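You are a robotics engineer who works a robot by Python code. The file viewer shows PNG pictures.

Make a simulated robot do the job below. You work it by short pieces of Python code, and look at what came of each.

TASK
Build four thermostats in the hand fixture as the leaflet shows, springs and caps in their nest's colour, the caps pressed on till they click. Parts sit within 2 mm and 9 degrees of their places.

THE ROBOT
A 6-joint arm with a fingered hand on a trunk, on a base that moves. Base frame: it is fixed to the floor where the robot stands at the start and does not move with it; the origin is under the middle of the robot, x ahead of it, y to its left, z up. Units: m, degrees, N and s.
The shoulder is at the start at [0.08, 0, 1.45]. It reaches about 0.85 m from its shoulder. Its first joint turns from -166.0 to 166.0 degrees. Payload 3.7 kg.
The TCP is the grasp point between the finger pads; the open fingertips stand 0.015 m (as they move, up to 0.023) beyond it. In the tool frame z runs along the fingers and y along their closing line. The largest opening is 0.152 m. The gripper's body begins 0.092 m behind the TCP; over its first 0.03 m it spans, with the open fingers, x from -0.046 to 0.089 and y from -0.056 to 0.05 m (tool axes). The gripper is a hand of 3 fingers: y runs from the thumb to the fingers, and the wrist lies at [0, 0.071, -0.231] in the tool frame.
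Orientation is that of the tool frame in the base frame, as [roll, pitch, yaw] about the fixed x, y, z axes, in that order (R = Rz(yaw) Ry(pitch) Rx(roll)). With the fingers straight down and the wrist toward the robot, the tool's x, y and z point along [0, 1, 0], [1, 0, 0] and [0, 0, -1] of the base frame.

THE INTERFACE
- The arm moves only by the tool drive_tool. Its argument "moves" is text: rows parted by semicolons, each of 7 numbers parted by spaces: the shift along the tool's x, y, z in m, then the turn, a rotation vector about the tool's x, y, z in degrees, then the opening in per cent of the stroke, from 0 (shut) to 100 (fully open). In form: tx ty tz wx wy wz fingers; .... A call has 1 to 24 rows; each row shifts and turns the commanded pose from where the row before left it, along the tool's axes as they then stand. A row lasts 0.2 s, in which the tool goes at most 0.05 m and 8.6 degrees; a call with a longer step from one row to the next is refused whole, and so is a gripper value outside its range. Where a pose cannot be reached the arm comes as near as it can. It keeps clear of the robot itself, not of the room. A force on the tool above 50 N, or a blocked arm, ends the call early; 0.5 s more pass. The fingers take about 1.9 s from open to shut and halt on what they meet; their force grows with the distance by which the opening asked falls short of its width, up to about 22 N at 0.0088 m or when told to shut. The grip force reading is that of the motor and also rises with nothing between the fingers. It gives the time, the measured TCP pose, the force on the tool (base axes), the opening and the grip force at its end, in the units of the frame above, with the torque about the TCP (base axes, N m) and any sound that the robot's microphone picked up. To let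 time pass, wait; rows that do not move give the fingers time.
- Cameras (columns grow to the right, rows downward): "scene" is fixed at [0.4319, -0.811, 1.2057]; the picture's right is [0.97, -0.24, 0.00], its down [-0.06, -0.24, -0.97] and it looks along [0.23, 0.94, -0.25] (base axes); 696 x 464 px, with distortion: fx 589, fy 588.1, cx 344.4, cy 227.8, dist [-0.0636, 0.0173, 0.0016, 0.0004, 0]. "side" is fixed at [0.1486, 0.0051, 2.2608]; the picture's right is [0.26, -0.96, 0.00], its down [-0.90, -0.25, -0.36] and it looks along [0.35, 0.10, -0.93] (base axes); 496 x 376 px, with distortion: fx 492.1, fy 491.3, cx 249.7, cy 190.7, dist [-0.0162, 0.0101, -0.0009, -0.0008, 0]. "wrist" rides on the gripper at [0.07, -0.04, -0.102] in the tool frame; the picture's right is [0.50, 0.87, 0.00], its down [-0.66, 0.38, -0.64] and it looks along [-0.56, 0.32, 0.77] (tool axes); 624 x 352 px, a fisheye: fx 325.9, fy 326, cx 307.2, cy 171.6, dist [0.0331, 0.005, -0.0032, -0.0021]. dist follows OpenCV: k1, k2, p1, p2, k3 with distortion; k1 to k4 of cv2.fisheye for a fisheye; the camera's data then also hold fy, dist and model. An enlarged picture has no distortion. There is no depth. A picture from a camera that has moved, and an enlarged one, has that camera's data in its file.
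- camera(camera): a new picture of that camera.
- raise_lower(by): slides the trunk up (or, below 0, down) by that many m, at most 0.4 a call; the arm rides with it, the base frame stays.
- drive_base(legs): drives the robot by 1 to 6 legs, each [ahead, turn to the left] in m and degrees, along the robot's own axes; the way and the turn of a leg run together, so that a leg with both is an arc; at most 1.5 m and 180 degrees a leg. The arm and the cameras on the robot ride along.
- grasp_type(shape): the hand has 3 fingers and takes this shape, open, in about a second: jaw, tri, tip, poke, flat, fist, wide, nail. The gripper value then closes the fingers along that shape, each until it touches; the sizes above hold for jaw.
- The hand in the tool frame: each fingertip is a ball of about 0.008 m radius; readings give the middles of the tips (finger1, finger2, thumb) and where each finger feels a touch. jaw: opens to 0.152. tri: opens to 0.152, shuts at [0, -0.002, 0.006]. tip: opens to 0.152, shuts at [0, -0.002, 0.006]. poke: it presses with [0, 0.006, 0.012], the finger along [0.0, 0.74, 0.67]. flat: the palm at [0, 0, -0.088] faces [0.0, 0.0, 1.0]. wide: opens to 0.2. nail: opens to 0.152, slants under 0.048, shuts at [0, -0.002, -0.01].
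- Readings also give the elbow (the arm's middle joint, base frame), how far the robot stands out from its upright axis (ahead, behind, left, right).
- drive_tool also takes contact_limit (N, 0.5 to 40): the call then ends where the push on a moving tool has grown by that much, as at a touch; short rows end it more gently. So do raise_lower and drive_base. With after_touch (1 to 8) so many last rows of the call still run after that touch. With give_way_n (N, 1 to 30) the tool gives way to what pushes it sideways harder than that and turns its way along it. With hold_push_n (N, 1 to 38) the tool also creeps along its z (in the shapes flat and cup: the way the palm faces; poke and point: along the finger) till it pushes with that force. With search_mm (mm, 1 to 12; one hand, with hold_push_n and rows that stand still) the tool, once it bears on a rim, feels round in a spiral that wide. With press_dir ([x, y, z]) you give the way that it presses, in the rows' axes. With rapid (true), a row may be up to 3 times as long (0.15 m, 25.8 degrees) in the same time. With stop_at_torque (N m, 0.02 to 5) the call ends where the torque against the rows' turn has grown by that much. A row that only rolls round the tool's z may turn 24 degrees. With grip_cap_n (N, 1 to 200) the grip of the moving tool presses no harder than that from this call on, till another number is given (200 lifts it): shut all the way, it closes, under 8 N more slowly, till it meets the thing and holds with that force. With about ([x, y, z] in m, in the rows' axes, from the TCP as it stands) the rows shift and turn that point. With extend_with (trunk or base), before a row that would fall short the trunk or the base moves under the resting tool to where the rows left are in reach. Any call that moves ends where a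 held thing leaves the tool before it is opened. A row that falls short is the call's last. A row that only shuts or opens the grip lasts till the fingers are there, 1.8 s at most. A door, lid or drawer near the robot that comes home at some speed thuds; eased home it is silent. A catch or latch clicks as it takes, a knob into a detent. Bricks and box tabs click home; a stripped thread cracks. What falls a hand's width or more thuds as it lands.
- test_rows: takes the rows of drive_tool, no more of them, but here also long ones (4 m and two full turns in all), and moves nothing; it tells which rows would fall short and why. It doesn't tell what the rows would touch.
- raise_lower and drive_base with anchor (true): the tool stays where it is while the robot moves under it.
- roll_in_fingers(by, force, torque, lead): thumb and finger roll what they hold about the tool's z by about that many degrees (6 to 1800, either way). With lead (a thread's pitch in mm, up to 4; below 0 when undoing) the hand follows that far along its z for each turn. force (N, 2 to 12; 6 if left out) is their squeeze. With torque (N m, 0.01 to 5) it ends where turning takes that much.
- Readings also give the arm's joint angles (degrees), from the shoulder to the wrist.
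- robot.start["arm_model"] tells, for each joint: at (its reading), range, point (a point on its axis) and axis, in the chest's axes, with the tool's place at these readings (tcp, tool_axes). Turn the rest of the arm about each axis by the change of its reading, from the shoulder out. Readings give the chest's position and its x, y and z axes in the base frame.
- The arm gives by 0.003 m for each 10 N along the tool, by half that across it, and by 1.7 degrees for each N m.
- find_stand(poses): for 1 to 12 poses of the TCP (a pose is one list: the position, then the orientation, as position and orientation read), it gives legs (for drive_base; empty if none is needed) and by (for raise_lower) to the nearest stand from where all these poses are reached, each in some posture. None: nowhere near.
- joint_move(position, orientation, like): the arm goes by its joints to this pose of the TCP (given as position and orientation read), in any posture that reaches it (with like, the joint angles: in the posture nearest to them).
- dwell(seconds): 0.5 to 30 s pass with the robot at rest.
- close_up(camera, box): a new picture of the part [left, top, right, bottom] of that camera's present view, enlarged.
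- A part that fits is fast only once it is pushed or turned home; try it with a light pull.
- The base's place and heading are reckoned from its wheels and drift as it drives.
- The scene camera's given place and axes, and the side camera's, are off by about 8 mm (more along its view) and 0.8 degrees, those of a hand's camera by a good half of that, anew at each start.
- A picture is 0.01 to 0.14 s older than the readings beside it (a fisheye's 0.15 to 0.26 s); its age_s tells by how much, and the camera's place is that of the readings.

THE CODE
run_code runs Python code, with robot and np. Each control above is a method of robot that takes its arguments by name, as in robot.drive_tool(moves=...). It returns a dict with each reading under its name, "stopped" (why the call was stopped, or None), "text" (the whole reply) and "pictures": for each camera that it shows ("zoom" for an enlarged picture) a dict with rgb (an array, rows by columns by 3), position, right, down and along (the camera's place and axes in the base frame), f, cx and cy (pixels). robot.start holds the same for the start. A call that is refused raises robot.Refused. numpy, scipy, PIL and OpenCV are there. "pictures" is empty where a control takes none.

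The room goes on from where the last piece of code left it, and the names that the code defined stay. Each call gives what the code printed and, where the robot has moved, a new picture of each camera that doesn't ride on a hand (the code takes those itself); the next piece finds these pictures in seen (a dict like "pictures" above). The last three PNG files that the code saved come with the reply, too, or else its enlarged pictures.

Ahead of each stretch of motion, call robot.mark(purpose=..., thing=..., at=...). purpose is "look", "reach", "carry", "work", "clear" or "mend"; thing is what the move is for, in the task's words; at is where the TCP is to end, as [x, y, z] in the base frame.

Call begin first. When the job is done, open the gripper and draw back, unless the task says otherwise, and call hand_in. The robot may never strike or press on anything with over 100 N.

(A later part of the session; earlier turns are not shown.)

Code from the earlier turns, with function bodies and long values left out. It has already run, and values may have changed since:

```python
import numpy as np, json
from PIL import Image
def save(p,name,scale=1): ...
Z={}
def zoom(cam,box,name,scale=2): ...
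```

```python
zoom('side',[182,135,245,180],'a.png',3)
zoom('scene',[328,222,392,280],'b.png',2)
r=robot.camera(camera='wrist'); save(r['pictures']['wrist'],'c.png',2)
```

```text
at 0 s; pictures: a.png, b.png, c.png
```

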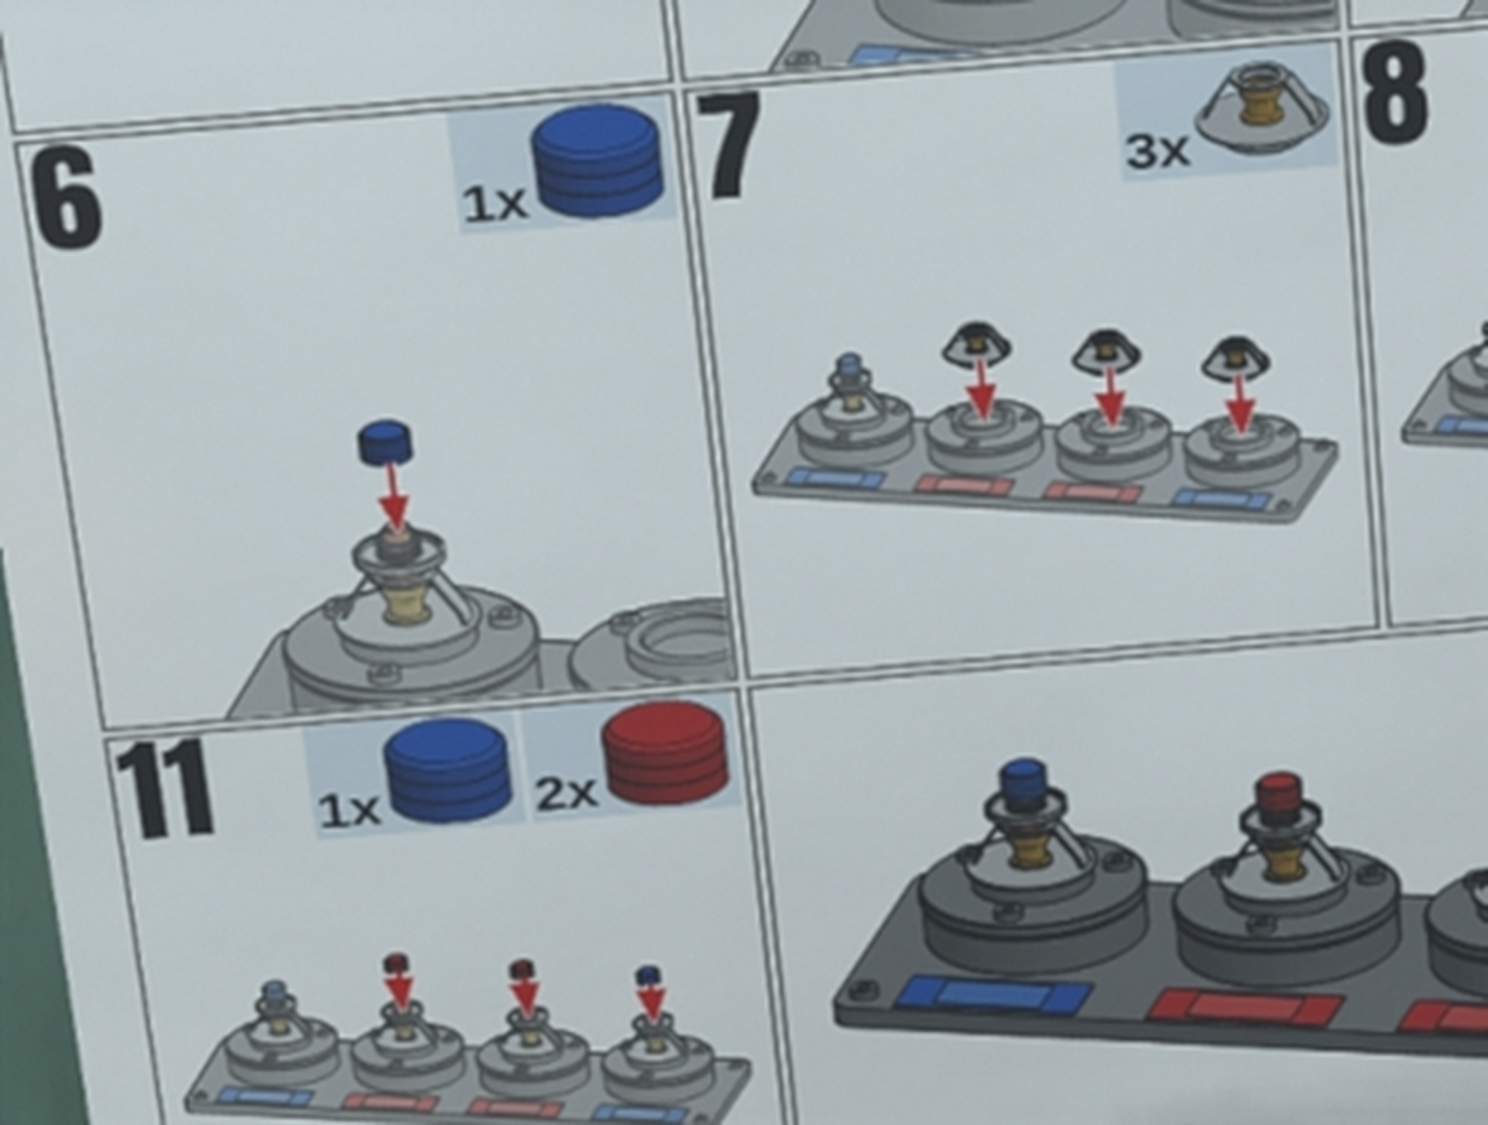

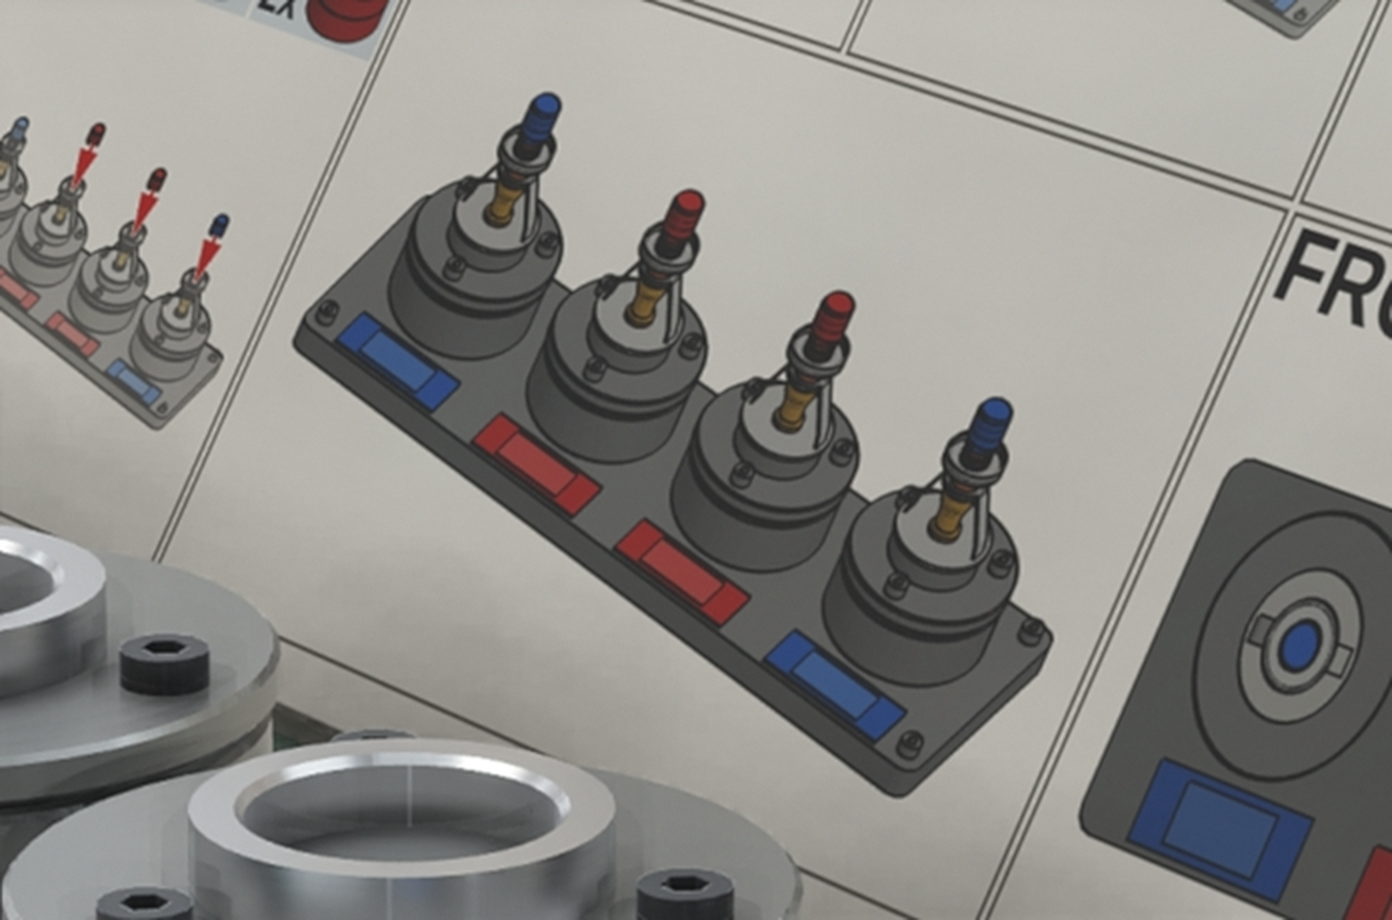

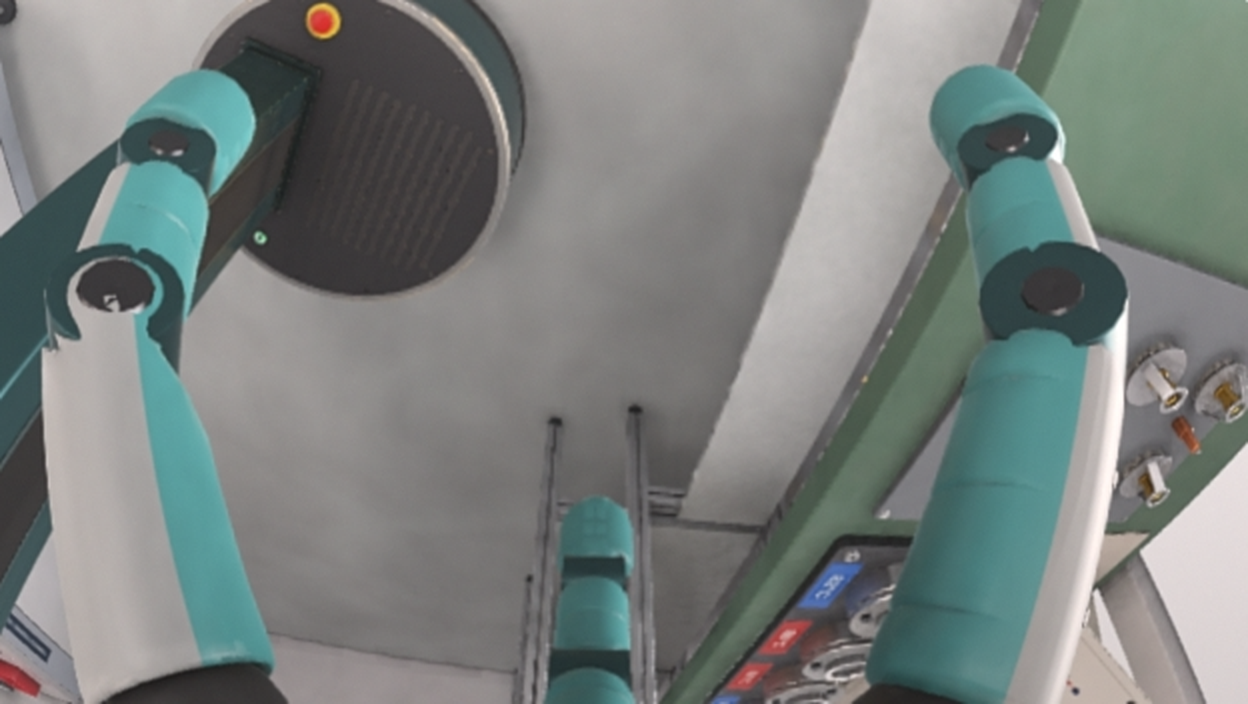

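```python
import cv2, pickle
from scipy.spatial.transform import Rotation as Rot
from scipy.optimize import least_squares
np.set_printoptions(precision=4,suppress=True,linewidth=160)
def zp(cam,box):
    r=robot.close_up(camera=cam,box=[int(b) for b in box]); p=r['pictures']['zoom']; p['cam']=cam; p['box']=box; return p
P0={}
P0['sL']=zp('side',[98,150,188,245]); P0['sR']=zp('side',[322,133,417,223]); P0['sF1']=zp('side',[185,180,265,240]); P0['sF2']=zp('side',[250,175,330,235])
P0['cL']=zp('scene',[190,200,310,280]); P0['cR1']=zp('scene',[405,310,535,400]); P0['cR2']=zp('scene',[490,325,606,405])
P0['cF1']=zp('scene',[232,230,348,310]); P0['cF2']=zp('scene',[312,255,428,345])
P0['cR']=zp('scene',[375,295,655,435])
for k,p in P0.items(): print(k,p['rgb'].shape,p['f'],p['cx'],p['cy'])
save(P0['sF1'],'a.png',3); save(P0['sF2'],'b.png',3); save(P0['cR'],'c.png',2)
```

```text
sL (375, 496, 3) 1938.2 668.5 160.5
sR (375, 496, 3) 2042.7 -250.5 240.3
sF1 (375, 496, 3) 3048.3 400.8 67.8
sF2 (375, 496, 3) 3048.3 -2.1 98.7
cL (460, 696, 3) 3362.6 889.1 160.3
cR1 (460, 696, 3) 2951.9 -286.6 -413.1
cR2 (460, 696, 3) 3289.8 -802.9 -546.1
cF1 (460, 696, 3) 3369.7 660.3 -12.7
cF2 (460, 696, 3) 2993.5 217.4 -138.5
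cR (460, 696, 3) 1428.9 -74.4 -108.7
at 0 s; pictures: a.png, b.png, c.png
```

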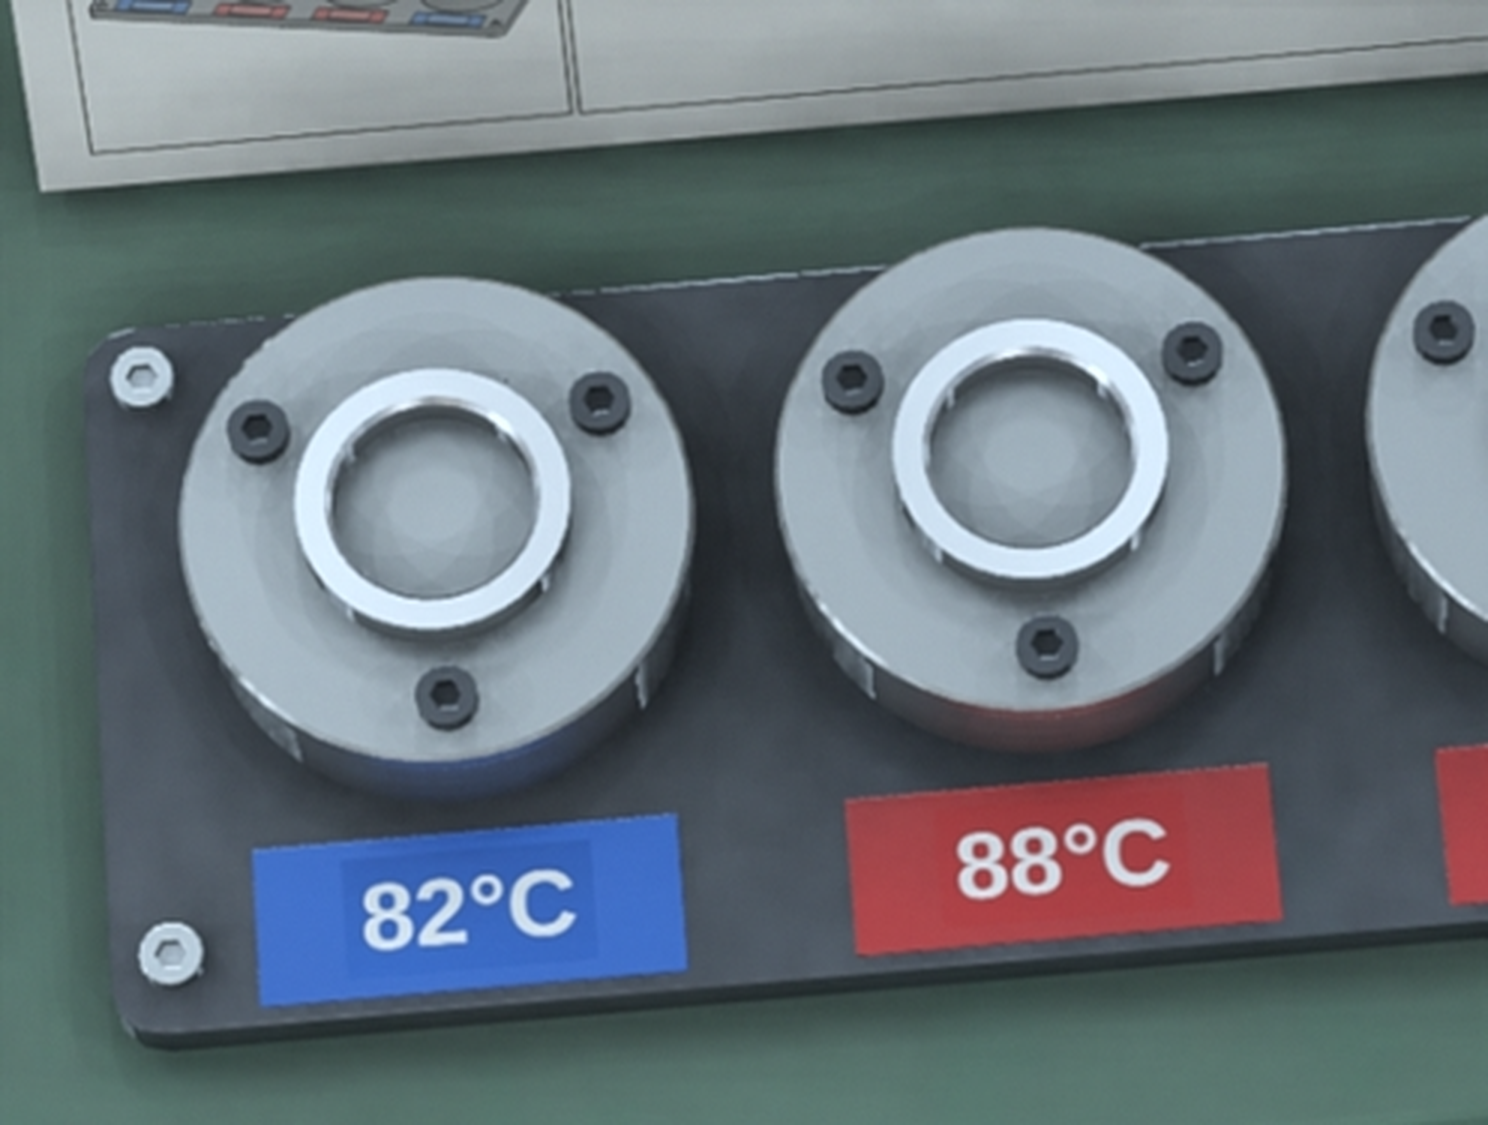

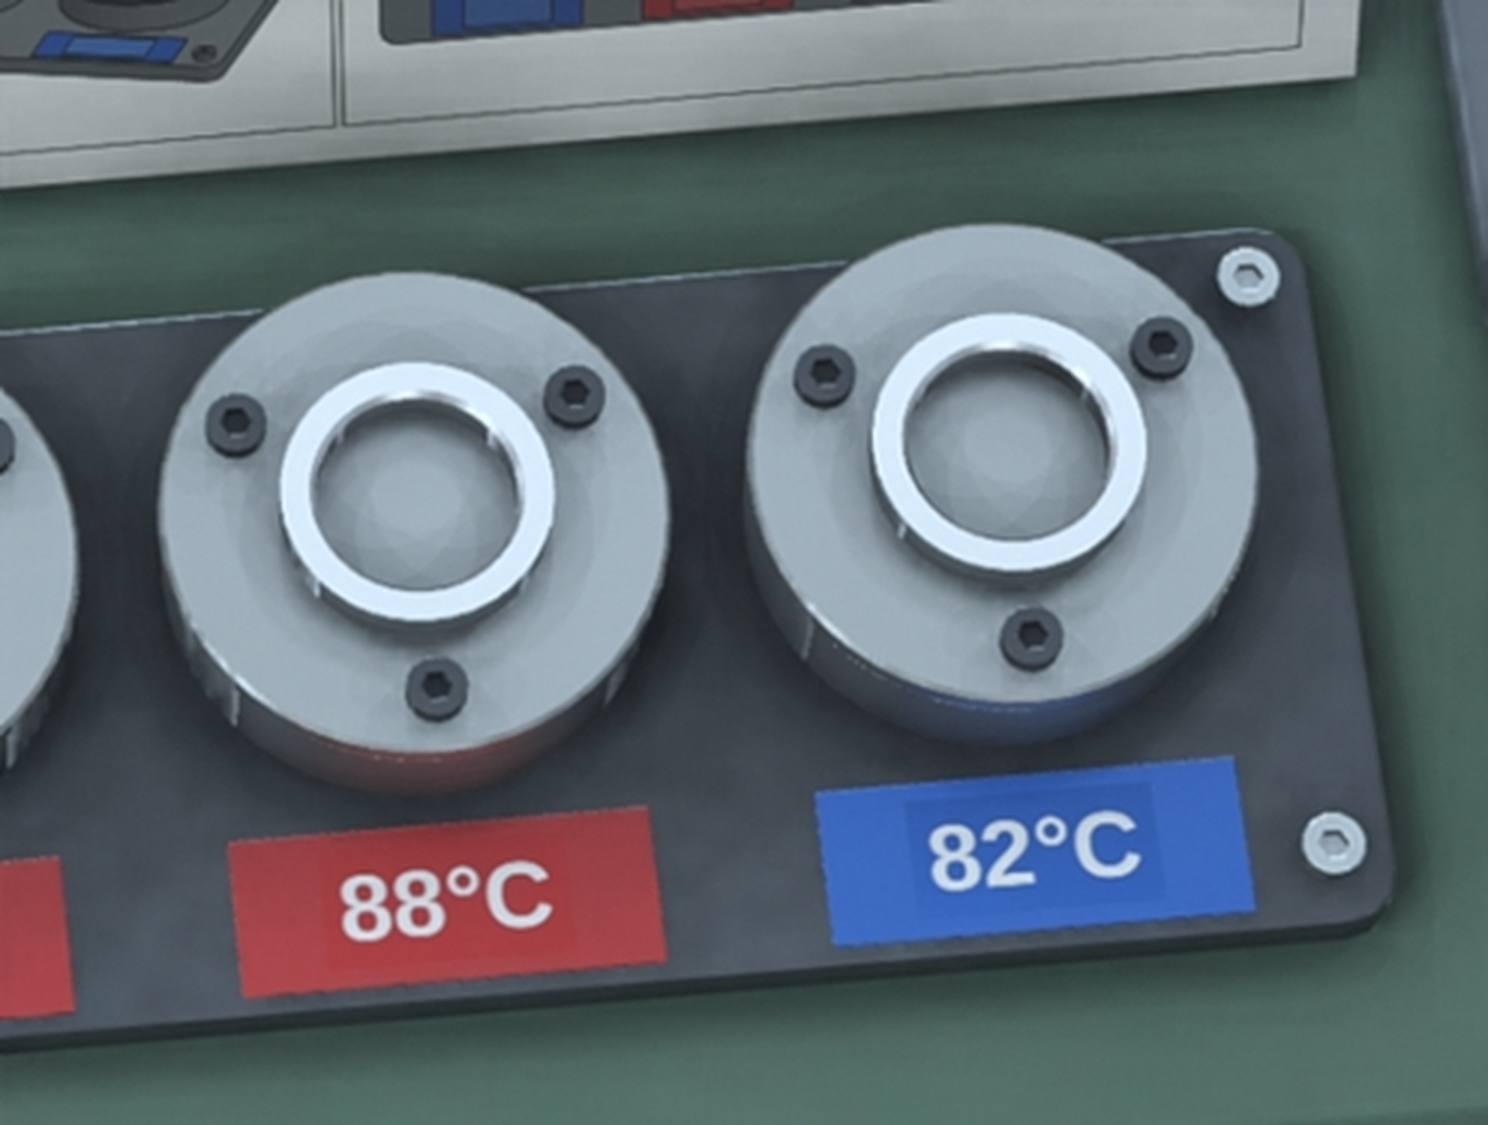

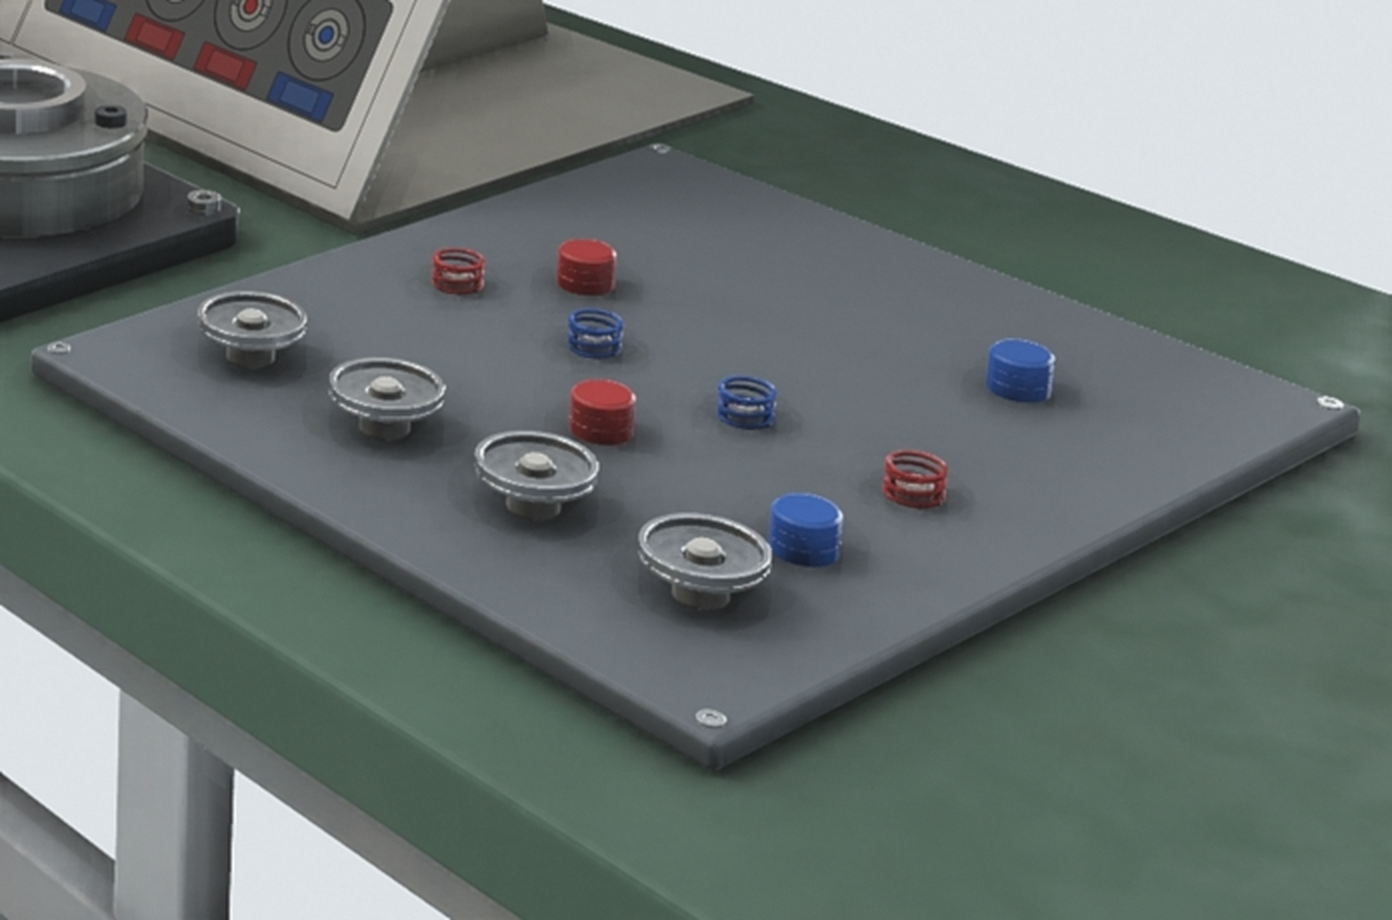

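```python
P0['cH']=zp('scene',[10,120,130,215]); P0['sH']=zp('side',[10,285,95,360])
save(P0['cF1'],'a.png',2); save(P0['cF2'],'b.png',2); 
im=Image.new('RGB',(696+496,464)); im.paste(Image.fromarray(P0['cH']['rgb']),(0,0)); im.paste(Image.fromarray(P0['sH']['rgb']),(696,0)); im.save('c.png')
```

```text
at 0 s; pictures: a.png, b.png, c.png
```

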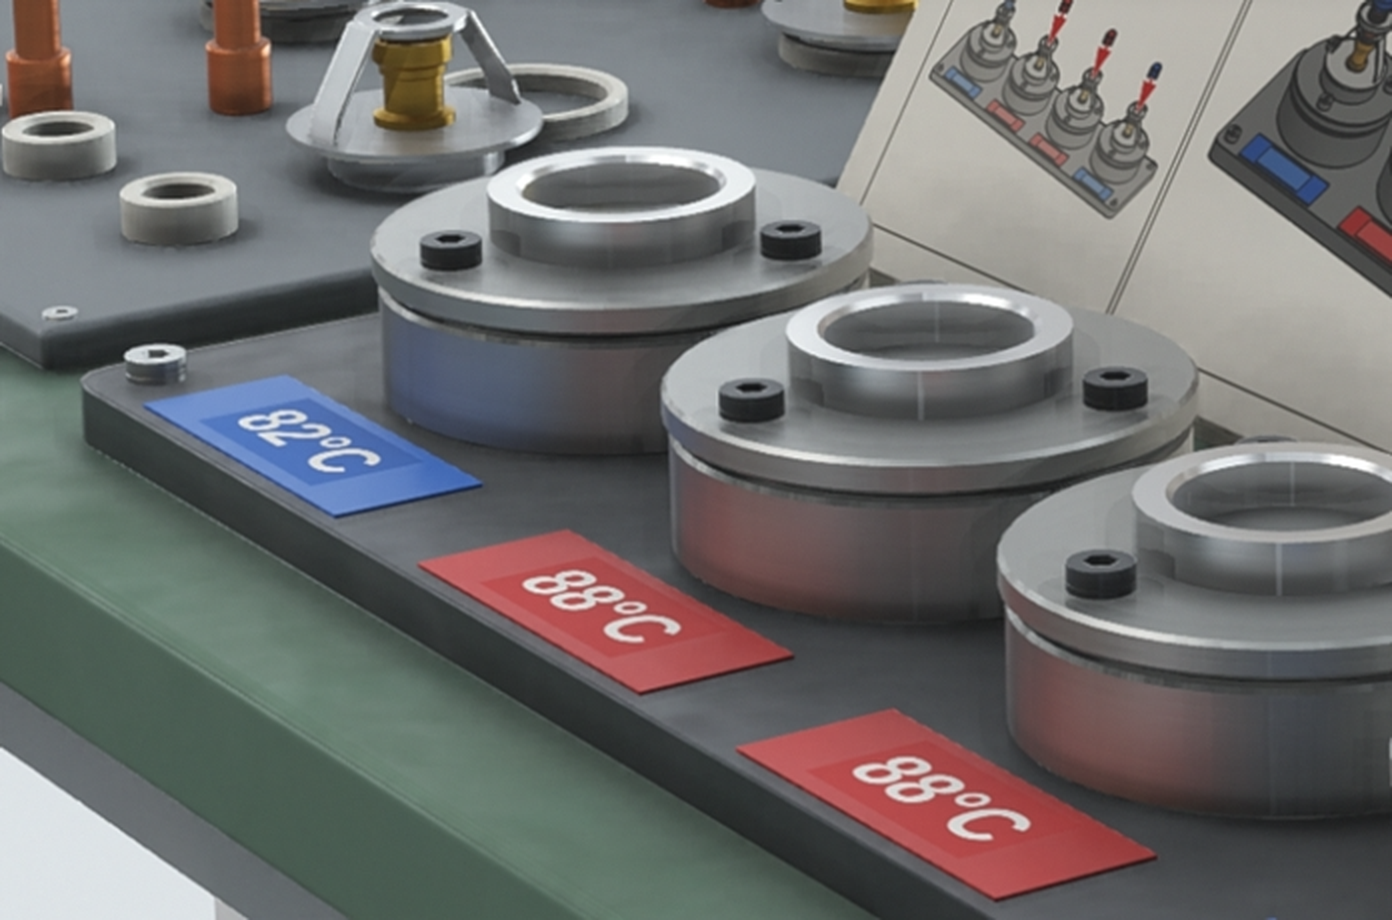

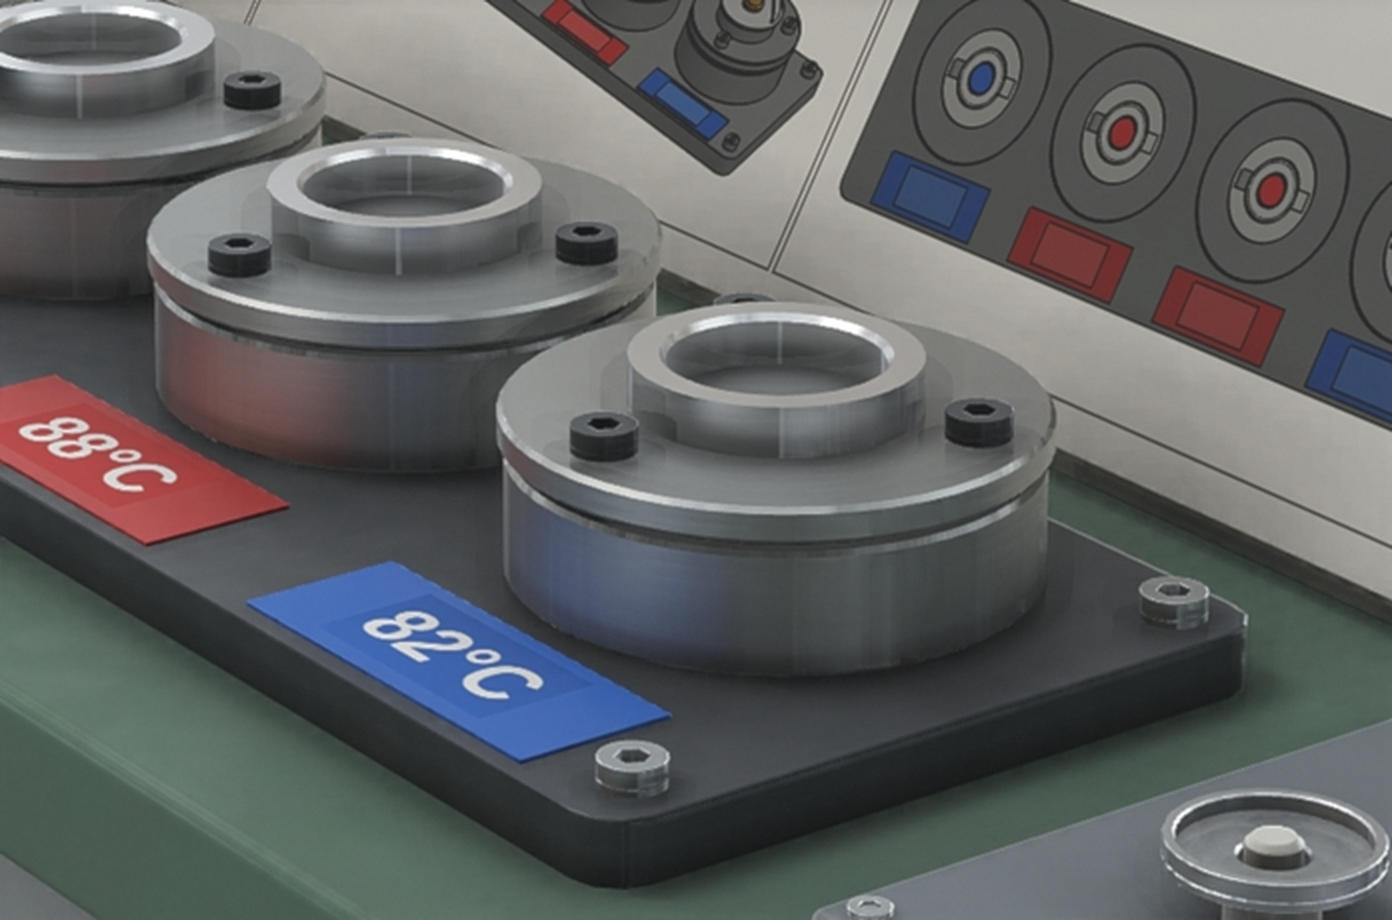

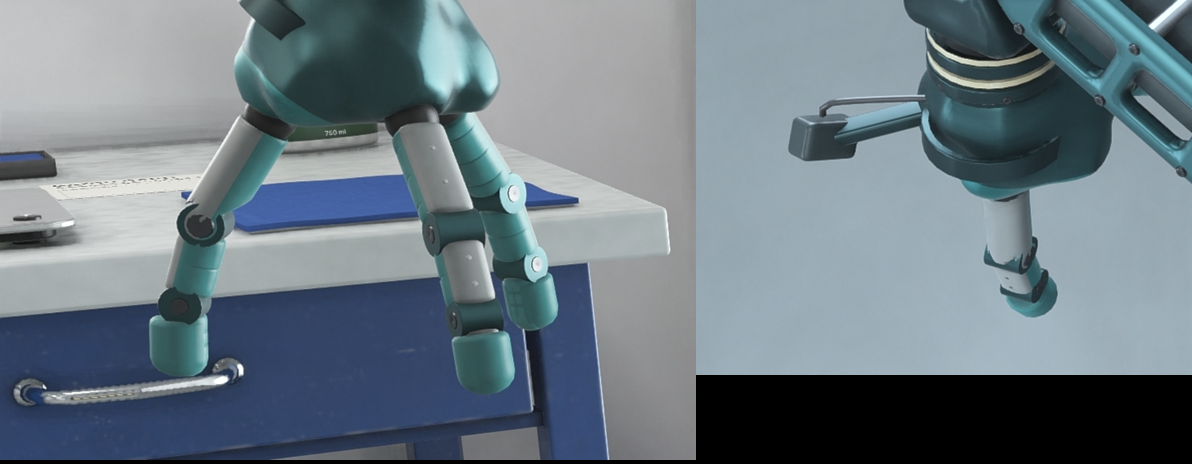

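```python
def Rof(o): return Rot.from_euler('xyz',o,degrees=True).as_matrix()
OBS=[]  # (pic,name,u,v,sigma)
def add(p,s,d,sig=0.6):
    for n,(u,v) in d.items(): OBS.append((p,n,(u+0.5)/s-0.5,(v+0.5)/s-0.5,sig))
add(P0['sL'],3,dict(mLnl=(290,1038),mLnr=(1166,963),mLfl=(308,138),mLfr=(1132,72),Pa=(388,928),Pb=(677,776),Pc=(739,645),Pd=(682,229),H1=(424,869),H2=(623,853),H3=(823,836),H4=(1022,819),B1=(526,228),B2=(876,198),B3=(524,515),B4=(965,598)))
add(P0['cL'],2,dict(mLnl=(45,389),mLnr=(520,659),Pa=(181,264),Pb=(492,313),Pc=(694,304),Pd=(1187,204),H1=(300,358),H2=(405,413),H3=(518,471),H4=(638,533),B3=(757,221),B1=(1108,166),B4=(872,361),B2=(1338,255)))
add(P0['sF1'],3,dict(FLf=(141,376),FLn=(170,953),N1=(432,499),n1a=(446,696),n1b=(599,401),n1c=(257,430),N2=(1030,448),n2a=(1047,644),n2b=(1192,351),n2c=(852,380),L1fl=(252,850),L1fr=(676,813),L1nr=(687,969),L1nl=(261,1007),L2fl=(846,799),L2fr=(1268,763),L2nr=(1283,918),L2nl=(857,956)))
add(P0['sF2'],3,dict(N3=(417,491),n3a=(436,686),n3b=(575,395),n3c=(235,423),N4=(1009,442),n4a=(1032,636),n4b=(1162,346),n4c=(825,374),FRf=(1249,276),FRn=(1334,842),L3fl=(228,842),L3fr=(647,806),L3nr=(667,961),L3nl=(243,998),L4fl=(815,792),L4fr=(1232,756),L4nr=(1255,910),L4nl=(835,946)))
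add(P0['cF1'],2,dict(FLn=(155,354),N1=(622,183),n1a=(451,239),n1b=(791,230),N2=(930,326),n2a=(752,389),n2b=(1115,377),n3a=(1101,561),L1nl=(145,405),L1fl=(289,375),L1fr=(482,484),L1nr=(336,515),L2nl=(419,564),L2fl=(567,530),L2fr=(794,656),L2nr=(642,692),L3nl=(737,747),L3fl=(893,709),L3fr=(1157,855),L3nr=(997,897)))
add(P0['cF2'],2,dict(N3=(404,183),n3a=(239,243),n3b=(587,232),N4=(777,354),n4a=(604,423),n4b=(979,409),FRf=(1174,590),FRn=(632,756),L4nl=(247,603),L4fl=(393,561),L4fr=(671,714),L4nr=(521,761)))
add(P0['sR'],3,dict(mRfr=(1023,74),mRnl=(331,1060),mRnr=(1225,985),D1=(453,882),D2=(658,865),D3=(862,847),D4=(1066,830),CR1=(464,462),CR2=(759,687),CB1=(873,276),CB2=(1038,693),S1=(398,585),S2=(598,568),S3=(798,551),S4=(998,535)))
add(P0['cR'],2,dict(mRnl=(58,347),mRnr=(710,717),mRfr=(1330,402),mRfl=(660,148)))
add(P0['cR1'],2,dict(D1=(254,273),D2=(532,414),D3=(841,573),D4=(1188,749),CR1=(946,141),CR2=(980,435),S1=(681,158),S2=(964,286),S3=(1278,428)))
add(P0['cR2'],2,dict(CB1=(1090,217),CB2=(594,579),S4=(847,479),S3=(457,304)))
CORR={'scene':np.zeros(6),'side':np.zeros(6),'wrist':np.zeros(6)}
def campose(p,corr=None):
    c=(corr or CORR)[p['cam']]
    Rm=np.array([p['right'],p['down'],p['along']]).T
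    U,_,Vt=np.linalg.svd(Rm); Rm=U@Vt
    return np.array(p['position'])+Rm@c[:3], Rm@Rot.from_rotvec(c[3:]).as_matrix()
def proj(p,X,corr=None,pose=None):
    C,Rm=pose or campose(p,corr); q=(np.asarray(X,float)-C)@Rm
    x=q[...,0]/q[...,2]; y=q[...,1]/q[...,2]
    m=p.get('model')
    if m=='fisheye':
        rr=np.sqrt(x*x+y*y)+1e-12; th=np.arctan2(np.hypot(q[...,0],q[...,1]),q[...,2]); k=p['dist']; td=th*(1+k[0]*th**2+k[1]*th**4+k[2]*th**6+k[3]*th**8)
        n=np.hypot(q[...,0],q[...,1])+1e-12; x=q[...,0]/n*td; y=q[...,1]/n*td
    elif m=='radial':
        k=p['dist']; r2=x*x+y*y; g=1+k[0]*r2+k[1]*r2*r2+k[4]*r2**3
        x,y=x*g+2*k[2]*x*y+k[3]*(r2+2*x*x), y*g+k[2]*(r2+2*y*y)+2*k[3]*x*y
    return np.stack([p['f']*x+p['cx'],p.get('fy',p['f'])*y+p['cy']],-1)
def ray(p,u,v,corr=None):
    C,Rm=campose(p,corr); m=p.get('model')
    K=np.array([[p['f'],0,p['cx']],[0,p.get('fy',p['f']),p['cy']],[0,0,1.]])
    if m=='fisheye': x,y=cv2.fisheye.undistortPoints(np.array([[[u,v]]],float),K,np.array(p['dist'],float))[0,0]
    elif m=='radial': x,y=cv2.undistortPoints(np.array([[[u,v]]],float),K,np.array(p['dist'],float))[0,0]
    else: x,y=(u-p['cx'])/p['f'],(v-p['cy'])/p['f']
    d=Rm@np.array([x,y,1.]); return C,d/np.linalg.norm(d)
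def onz(p,u,v,z,s=1):
    C,d=ray(p,(u+.5)/s-.5,(v+.5)/s-.5); return C+d*(z-C[2])/d[2]
def tri(rs):
    A=np.zeros((3,3)); b=np.zeros(3)
    for C,d in rs: M=np.eye(3)-np.outer(d,d); A+=M; b+=M@C
    return np.linalg.solve(A,b)
def grp(n):
    if n[0]=='m': return 'mat'
    if n[0] in 'PHFNnLDCS': return n[0]
    if n[0]=='B': return 'B4' if n=='B4' else 'B'
    return n
LM={}
names=sorted(set(o[1] for o in OBS))
for n in names:
    os_=[o for o in OBS if o[1]==n]
    if len(set(o[0]['cam'] for o in os_))>1:
        LM[n]=tri([ray(o[0],o[2],o[3]) for o in os_])
for n in LM: print(n,LM[n])
```

```text
B1 [0.6277 0.532  0.8885]
B2 [0.6601 0.4481 0.8878]
B3 [0.5532 0.5048 0.8877]
B4 [0.5622 0.3901 0.8876]
CB1 [ 0.8962 -0.2146  0.8698]
CB2 [ 0.7963 -0.2728  0.8684]
CR1 [ 0.8188 -0.125   0.8687]
CR2 [ 0.7795 -0.2065  0.8682]
D1 [ 0.7088 -0.1437  0.8698]
D2 [ 0.7266 -0.1907  0.8699]
D3 [ 0.7445 -0.2376  0.8698]
D4 [ 0.7621 -0.2847  0.87  ]
FLn [0.5046 0.273  0.863 ]
FRf [ 0.7317 -0.0496  0.8638]
FRn [ 0.6403 -0.0836  0.8628]
H1 [0.4632 0.5033 0.8657]
H2 [0.4808 0.4567 0.8655]
H3 [0.4987 0.4098 0.8656]
H4 [0.5165 0.363  0.8656]
L1fl [0.5256 0.2662 0.8597]
L1fr [0.5496 0.2026 0.8597]
L1nl [0.5012 0.257  0.8594]
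L1nr [0.5254 0.1935 0.8596]
L2fl [0.5593 0.1769 0.8598]
L2fr [0.5835 0.1133 0.8597]
L2nl [0.535  0.168  0.8593]
L2nr [0.5594 0.1042 0.8595]
L3fl [0.5932 0.0877 0.8598]
L3fr [0.6173 0.0242 0.8597]
L3nl [0.5689 0.0788 0.8595]
L3nr [0.5931 0.0149 0.8596]
L4fl [ 0.6271 -0.0014  0.8597]
L4fr [ 0.6513 -0.0649  0.8597]
L4nl [ 0.6029 -0.0104  0.8592]
L4nr [ 0.6271 -0.0741  0.8593]
N1 [0.5796 0.2498 0.8937]
N2 [0.6135 0.1608 0.8936]
N3 [0.6473 0.0716 0.8934]
N4 [ 0.6812 -0.0175  0.8934]
Pa [0.4416 0.4986 0.8873]
Pb [0.4976 0.4435 0.8876]
Pc [0.5348 0.4405 0.8877]
Pd [0.6379 0.493  0.889 ]
S1 [ 0.7833 -0.116   0.866 ]
S2 [ 0.8011 -0.1628  0.866 ]
S3 [ 0.8197 -0.2101  0.8665]
S4 [ 0.8364 -0.257   0.8664]
mLnl [0.4144 0.5224 0.8576]
mLnr [0.4922 0.318  0.8574]
mRfr [ 0.9679 -0.2436  0.8606]
mRnl [ 0.6605 -0.1253  0.8577]
mRnr [ 0.7379 -0.3306  0.8579]
n1a [0.55   0.2388 0.8895]
n1b [0.604  0.2297 0.8897]
n2a [0.584  0.1498 0.8893]
n2b [0.6378 0.1407 0.8897]
n3a [0.618  0.0608 0.8894]
n3b [0.6716 0.0514 0.8898]
n4a [ 0.6517 -0.0285  0.8894]
n4b [ 0.7054 -0.0377  0.8899]
at 0 s; pictures: none, as the robot has not moved
```

```python
def BA(extra=None,verbose=True,wsig=(0.004,0.45)):
    global CORR,LM,GZ
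    names=sorted(set(o[1] for o in OBS)); 
    for n in names:
        if n not in LM:
            os_=[o for o in OBS if o[1]==n]
            gz=[LM[m][2] for m in LM if grp(m)==grp(n)]
            if gz: LM[n]=onz(os_[0][0],os_[0][2],os_[0][3],np.mean(gz))
            else: LM[n]=tri([ray(o[0],o[2],o[3]) for o in os_])
    gs=sorted(set(grp(n) for n in names)); ni={n:i for i,n in enumerate(names)}; gi={g:i for i,g in enumerate(gs)}
    cams=['scene','side','wrist']
    x0=np.concatenate([np.concatenate([CORR[c] for c in cams]),np.array([LM[n][:2] for n in names]).ravel(),[np.mean([LM[n][2] for n in names if grp(n)==g]) for g in gs]])
    pics={}
    for o in OBS: pics.setdefault(id(o[0]),[o[0],[]])[1].append(o)
    PP=[(p,np.array([ni[o[1]] for o in os_]),np.array([[o[2],o[3]] for o in os_]),np.array([o[4] for o in os_]),[o[1] for o in os_]) for p,os_ in pics.values()]
    gidx=np.array([gi[grp(n)] for n in names])
    def unpack(x):
        corr={c:x[6*i:6*i+6] for i,c in enumerate(cams)}; xy=x[18:18+2*len(names)].reshape(-1,2); z=x[18+2*len(names):]
        return corr,np.c_[xy,z[gidx]],z
    def res(x):
        corr,X,z=unpack(x); out=[]
        for p,idx,uv,sg,_ in PP: out.append(((proj(p,X[idx],corr)-uv)/sg[:,None]).ravel())
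        for c in cams:
            s=(0.008,0.8) if c!='wrist' else wsig
            out.append(corr[c][:3]/np.array([s[0]*.7,s[0]*.7,s[0]*1.2])); out.append(corr[c][3:]/np.radians(s[1]*.7))
        if extra: out.append(extra(corr,{n:X[ni[n]] for n in names}))
        return np.concatenate(out)
    s=least_squares(res,x0,loss='soft_l1',x_scale=1e-3)
    corr,X,z=unpack(s.x); CORR.update({c:corr[c].copy() for c in cams}); LM.update({n:X[ni[n]].copy() for n in names}); GZ={g:z[gi[g]] for g in gs}
    if verbose:
        for c in cams: print(c,CORR[c][:3]*1000,np.degrees(CORR[c][3:]))
        print({g:round(v,4) for g,v in GZ.items()})
        for p,idx,uv,sg,nn in PP:
            e=proj(p,X[idx])-uv; print(p['cam'],p.get('box'),len(idx),'rms %.2f'%np.sqrt((e**2).mean()),[(nn[i],e[i].round(1)) for i in range(len(nn)) if np.abs(e[i]).max()>3*sg[i]])
    return s
s=BA()
P0['w1']=zp('wrist',[540,150,624,270]); P0['w2']=zp('wrist',[340,240,480,352])
save(P0['w1'],'a.png',2); save(P0['w2'],'b.png',2)
print({a:b for a,b in P0['w1'].items() if a!='rgb'})
```

```text
scene [-0.7546  1.0106  7.4524] [0.0024 0.3325 0.3567]
side [ 1.9462 -0.368  -4.6767] [ 0.2246 -0.18   -0.2964]
wrist [0. 0. 0.] [ 0.  0. -0.]
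{'B': np.float64(0.8849), 'B4': np.float64(0.8852), 'C': np.float64(0.8658), 'D': np.float64(0.8679), 'F': np.float64(0.8615), 'H': np.float64(0.8637), 'L': np.float64(0.8581), 'N': np.float64(0.8915), 'P': np.float64(0.8855), 'S': np.float64(0.8632), 'mat': np.float64(0.856), 'n': np.float64(0.8876)}
side [98, 150, 188, 245] 16 rms 0.24 []
scene [190, 200, 310, 280] 14 rms 0.26 []
side [185, 180, 265, 240] 18 rms 0.29 []
side [250, 175, 330, 235] 18 rms 0.23 []
scene [232, 230, 348, 310] 20 rms 0.26 []
scene [312, 255, 428, 345] 12 rms 0.20 []
side [322, 133, 417, 223] 15 rms 0.26 []
scene [375, 295, 655, 435] 4 rms 0.24 []
scene [405, 310, 535, 400] 9 rms 0.17 []
scene [490, 325, 606, 405] 4 rms 0.16 []
{'position': array([0.1705, 0.5231, 1.0902]), 'right': array([0.8658, 0.5004, 0.0008]), 'down': array([ 0.3825, -0.6628,  0.6438]), 'along': array([ 0.3227, -0.5571, -0.7652]), 'f': 1047.8, 'cx': -888.2, 'cy': 126.4, 'age_s': 0.164, 'cam': 'wrist', 'box': [540, 150, 624, 270]}
at 0 s; pictures: a.png, b.png
```

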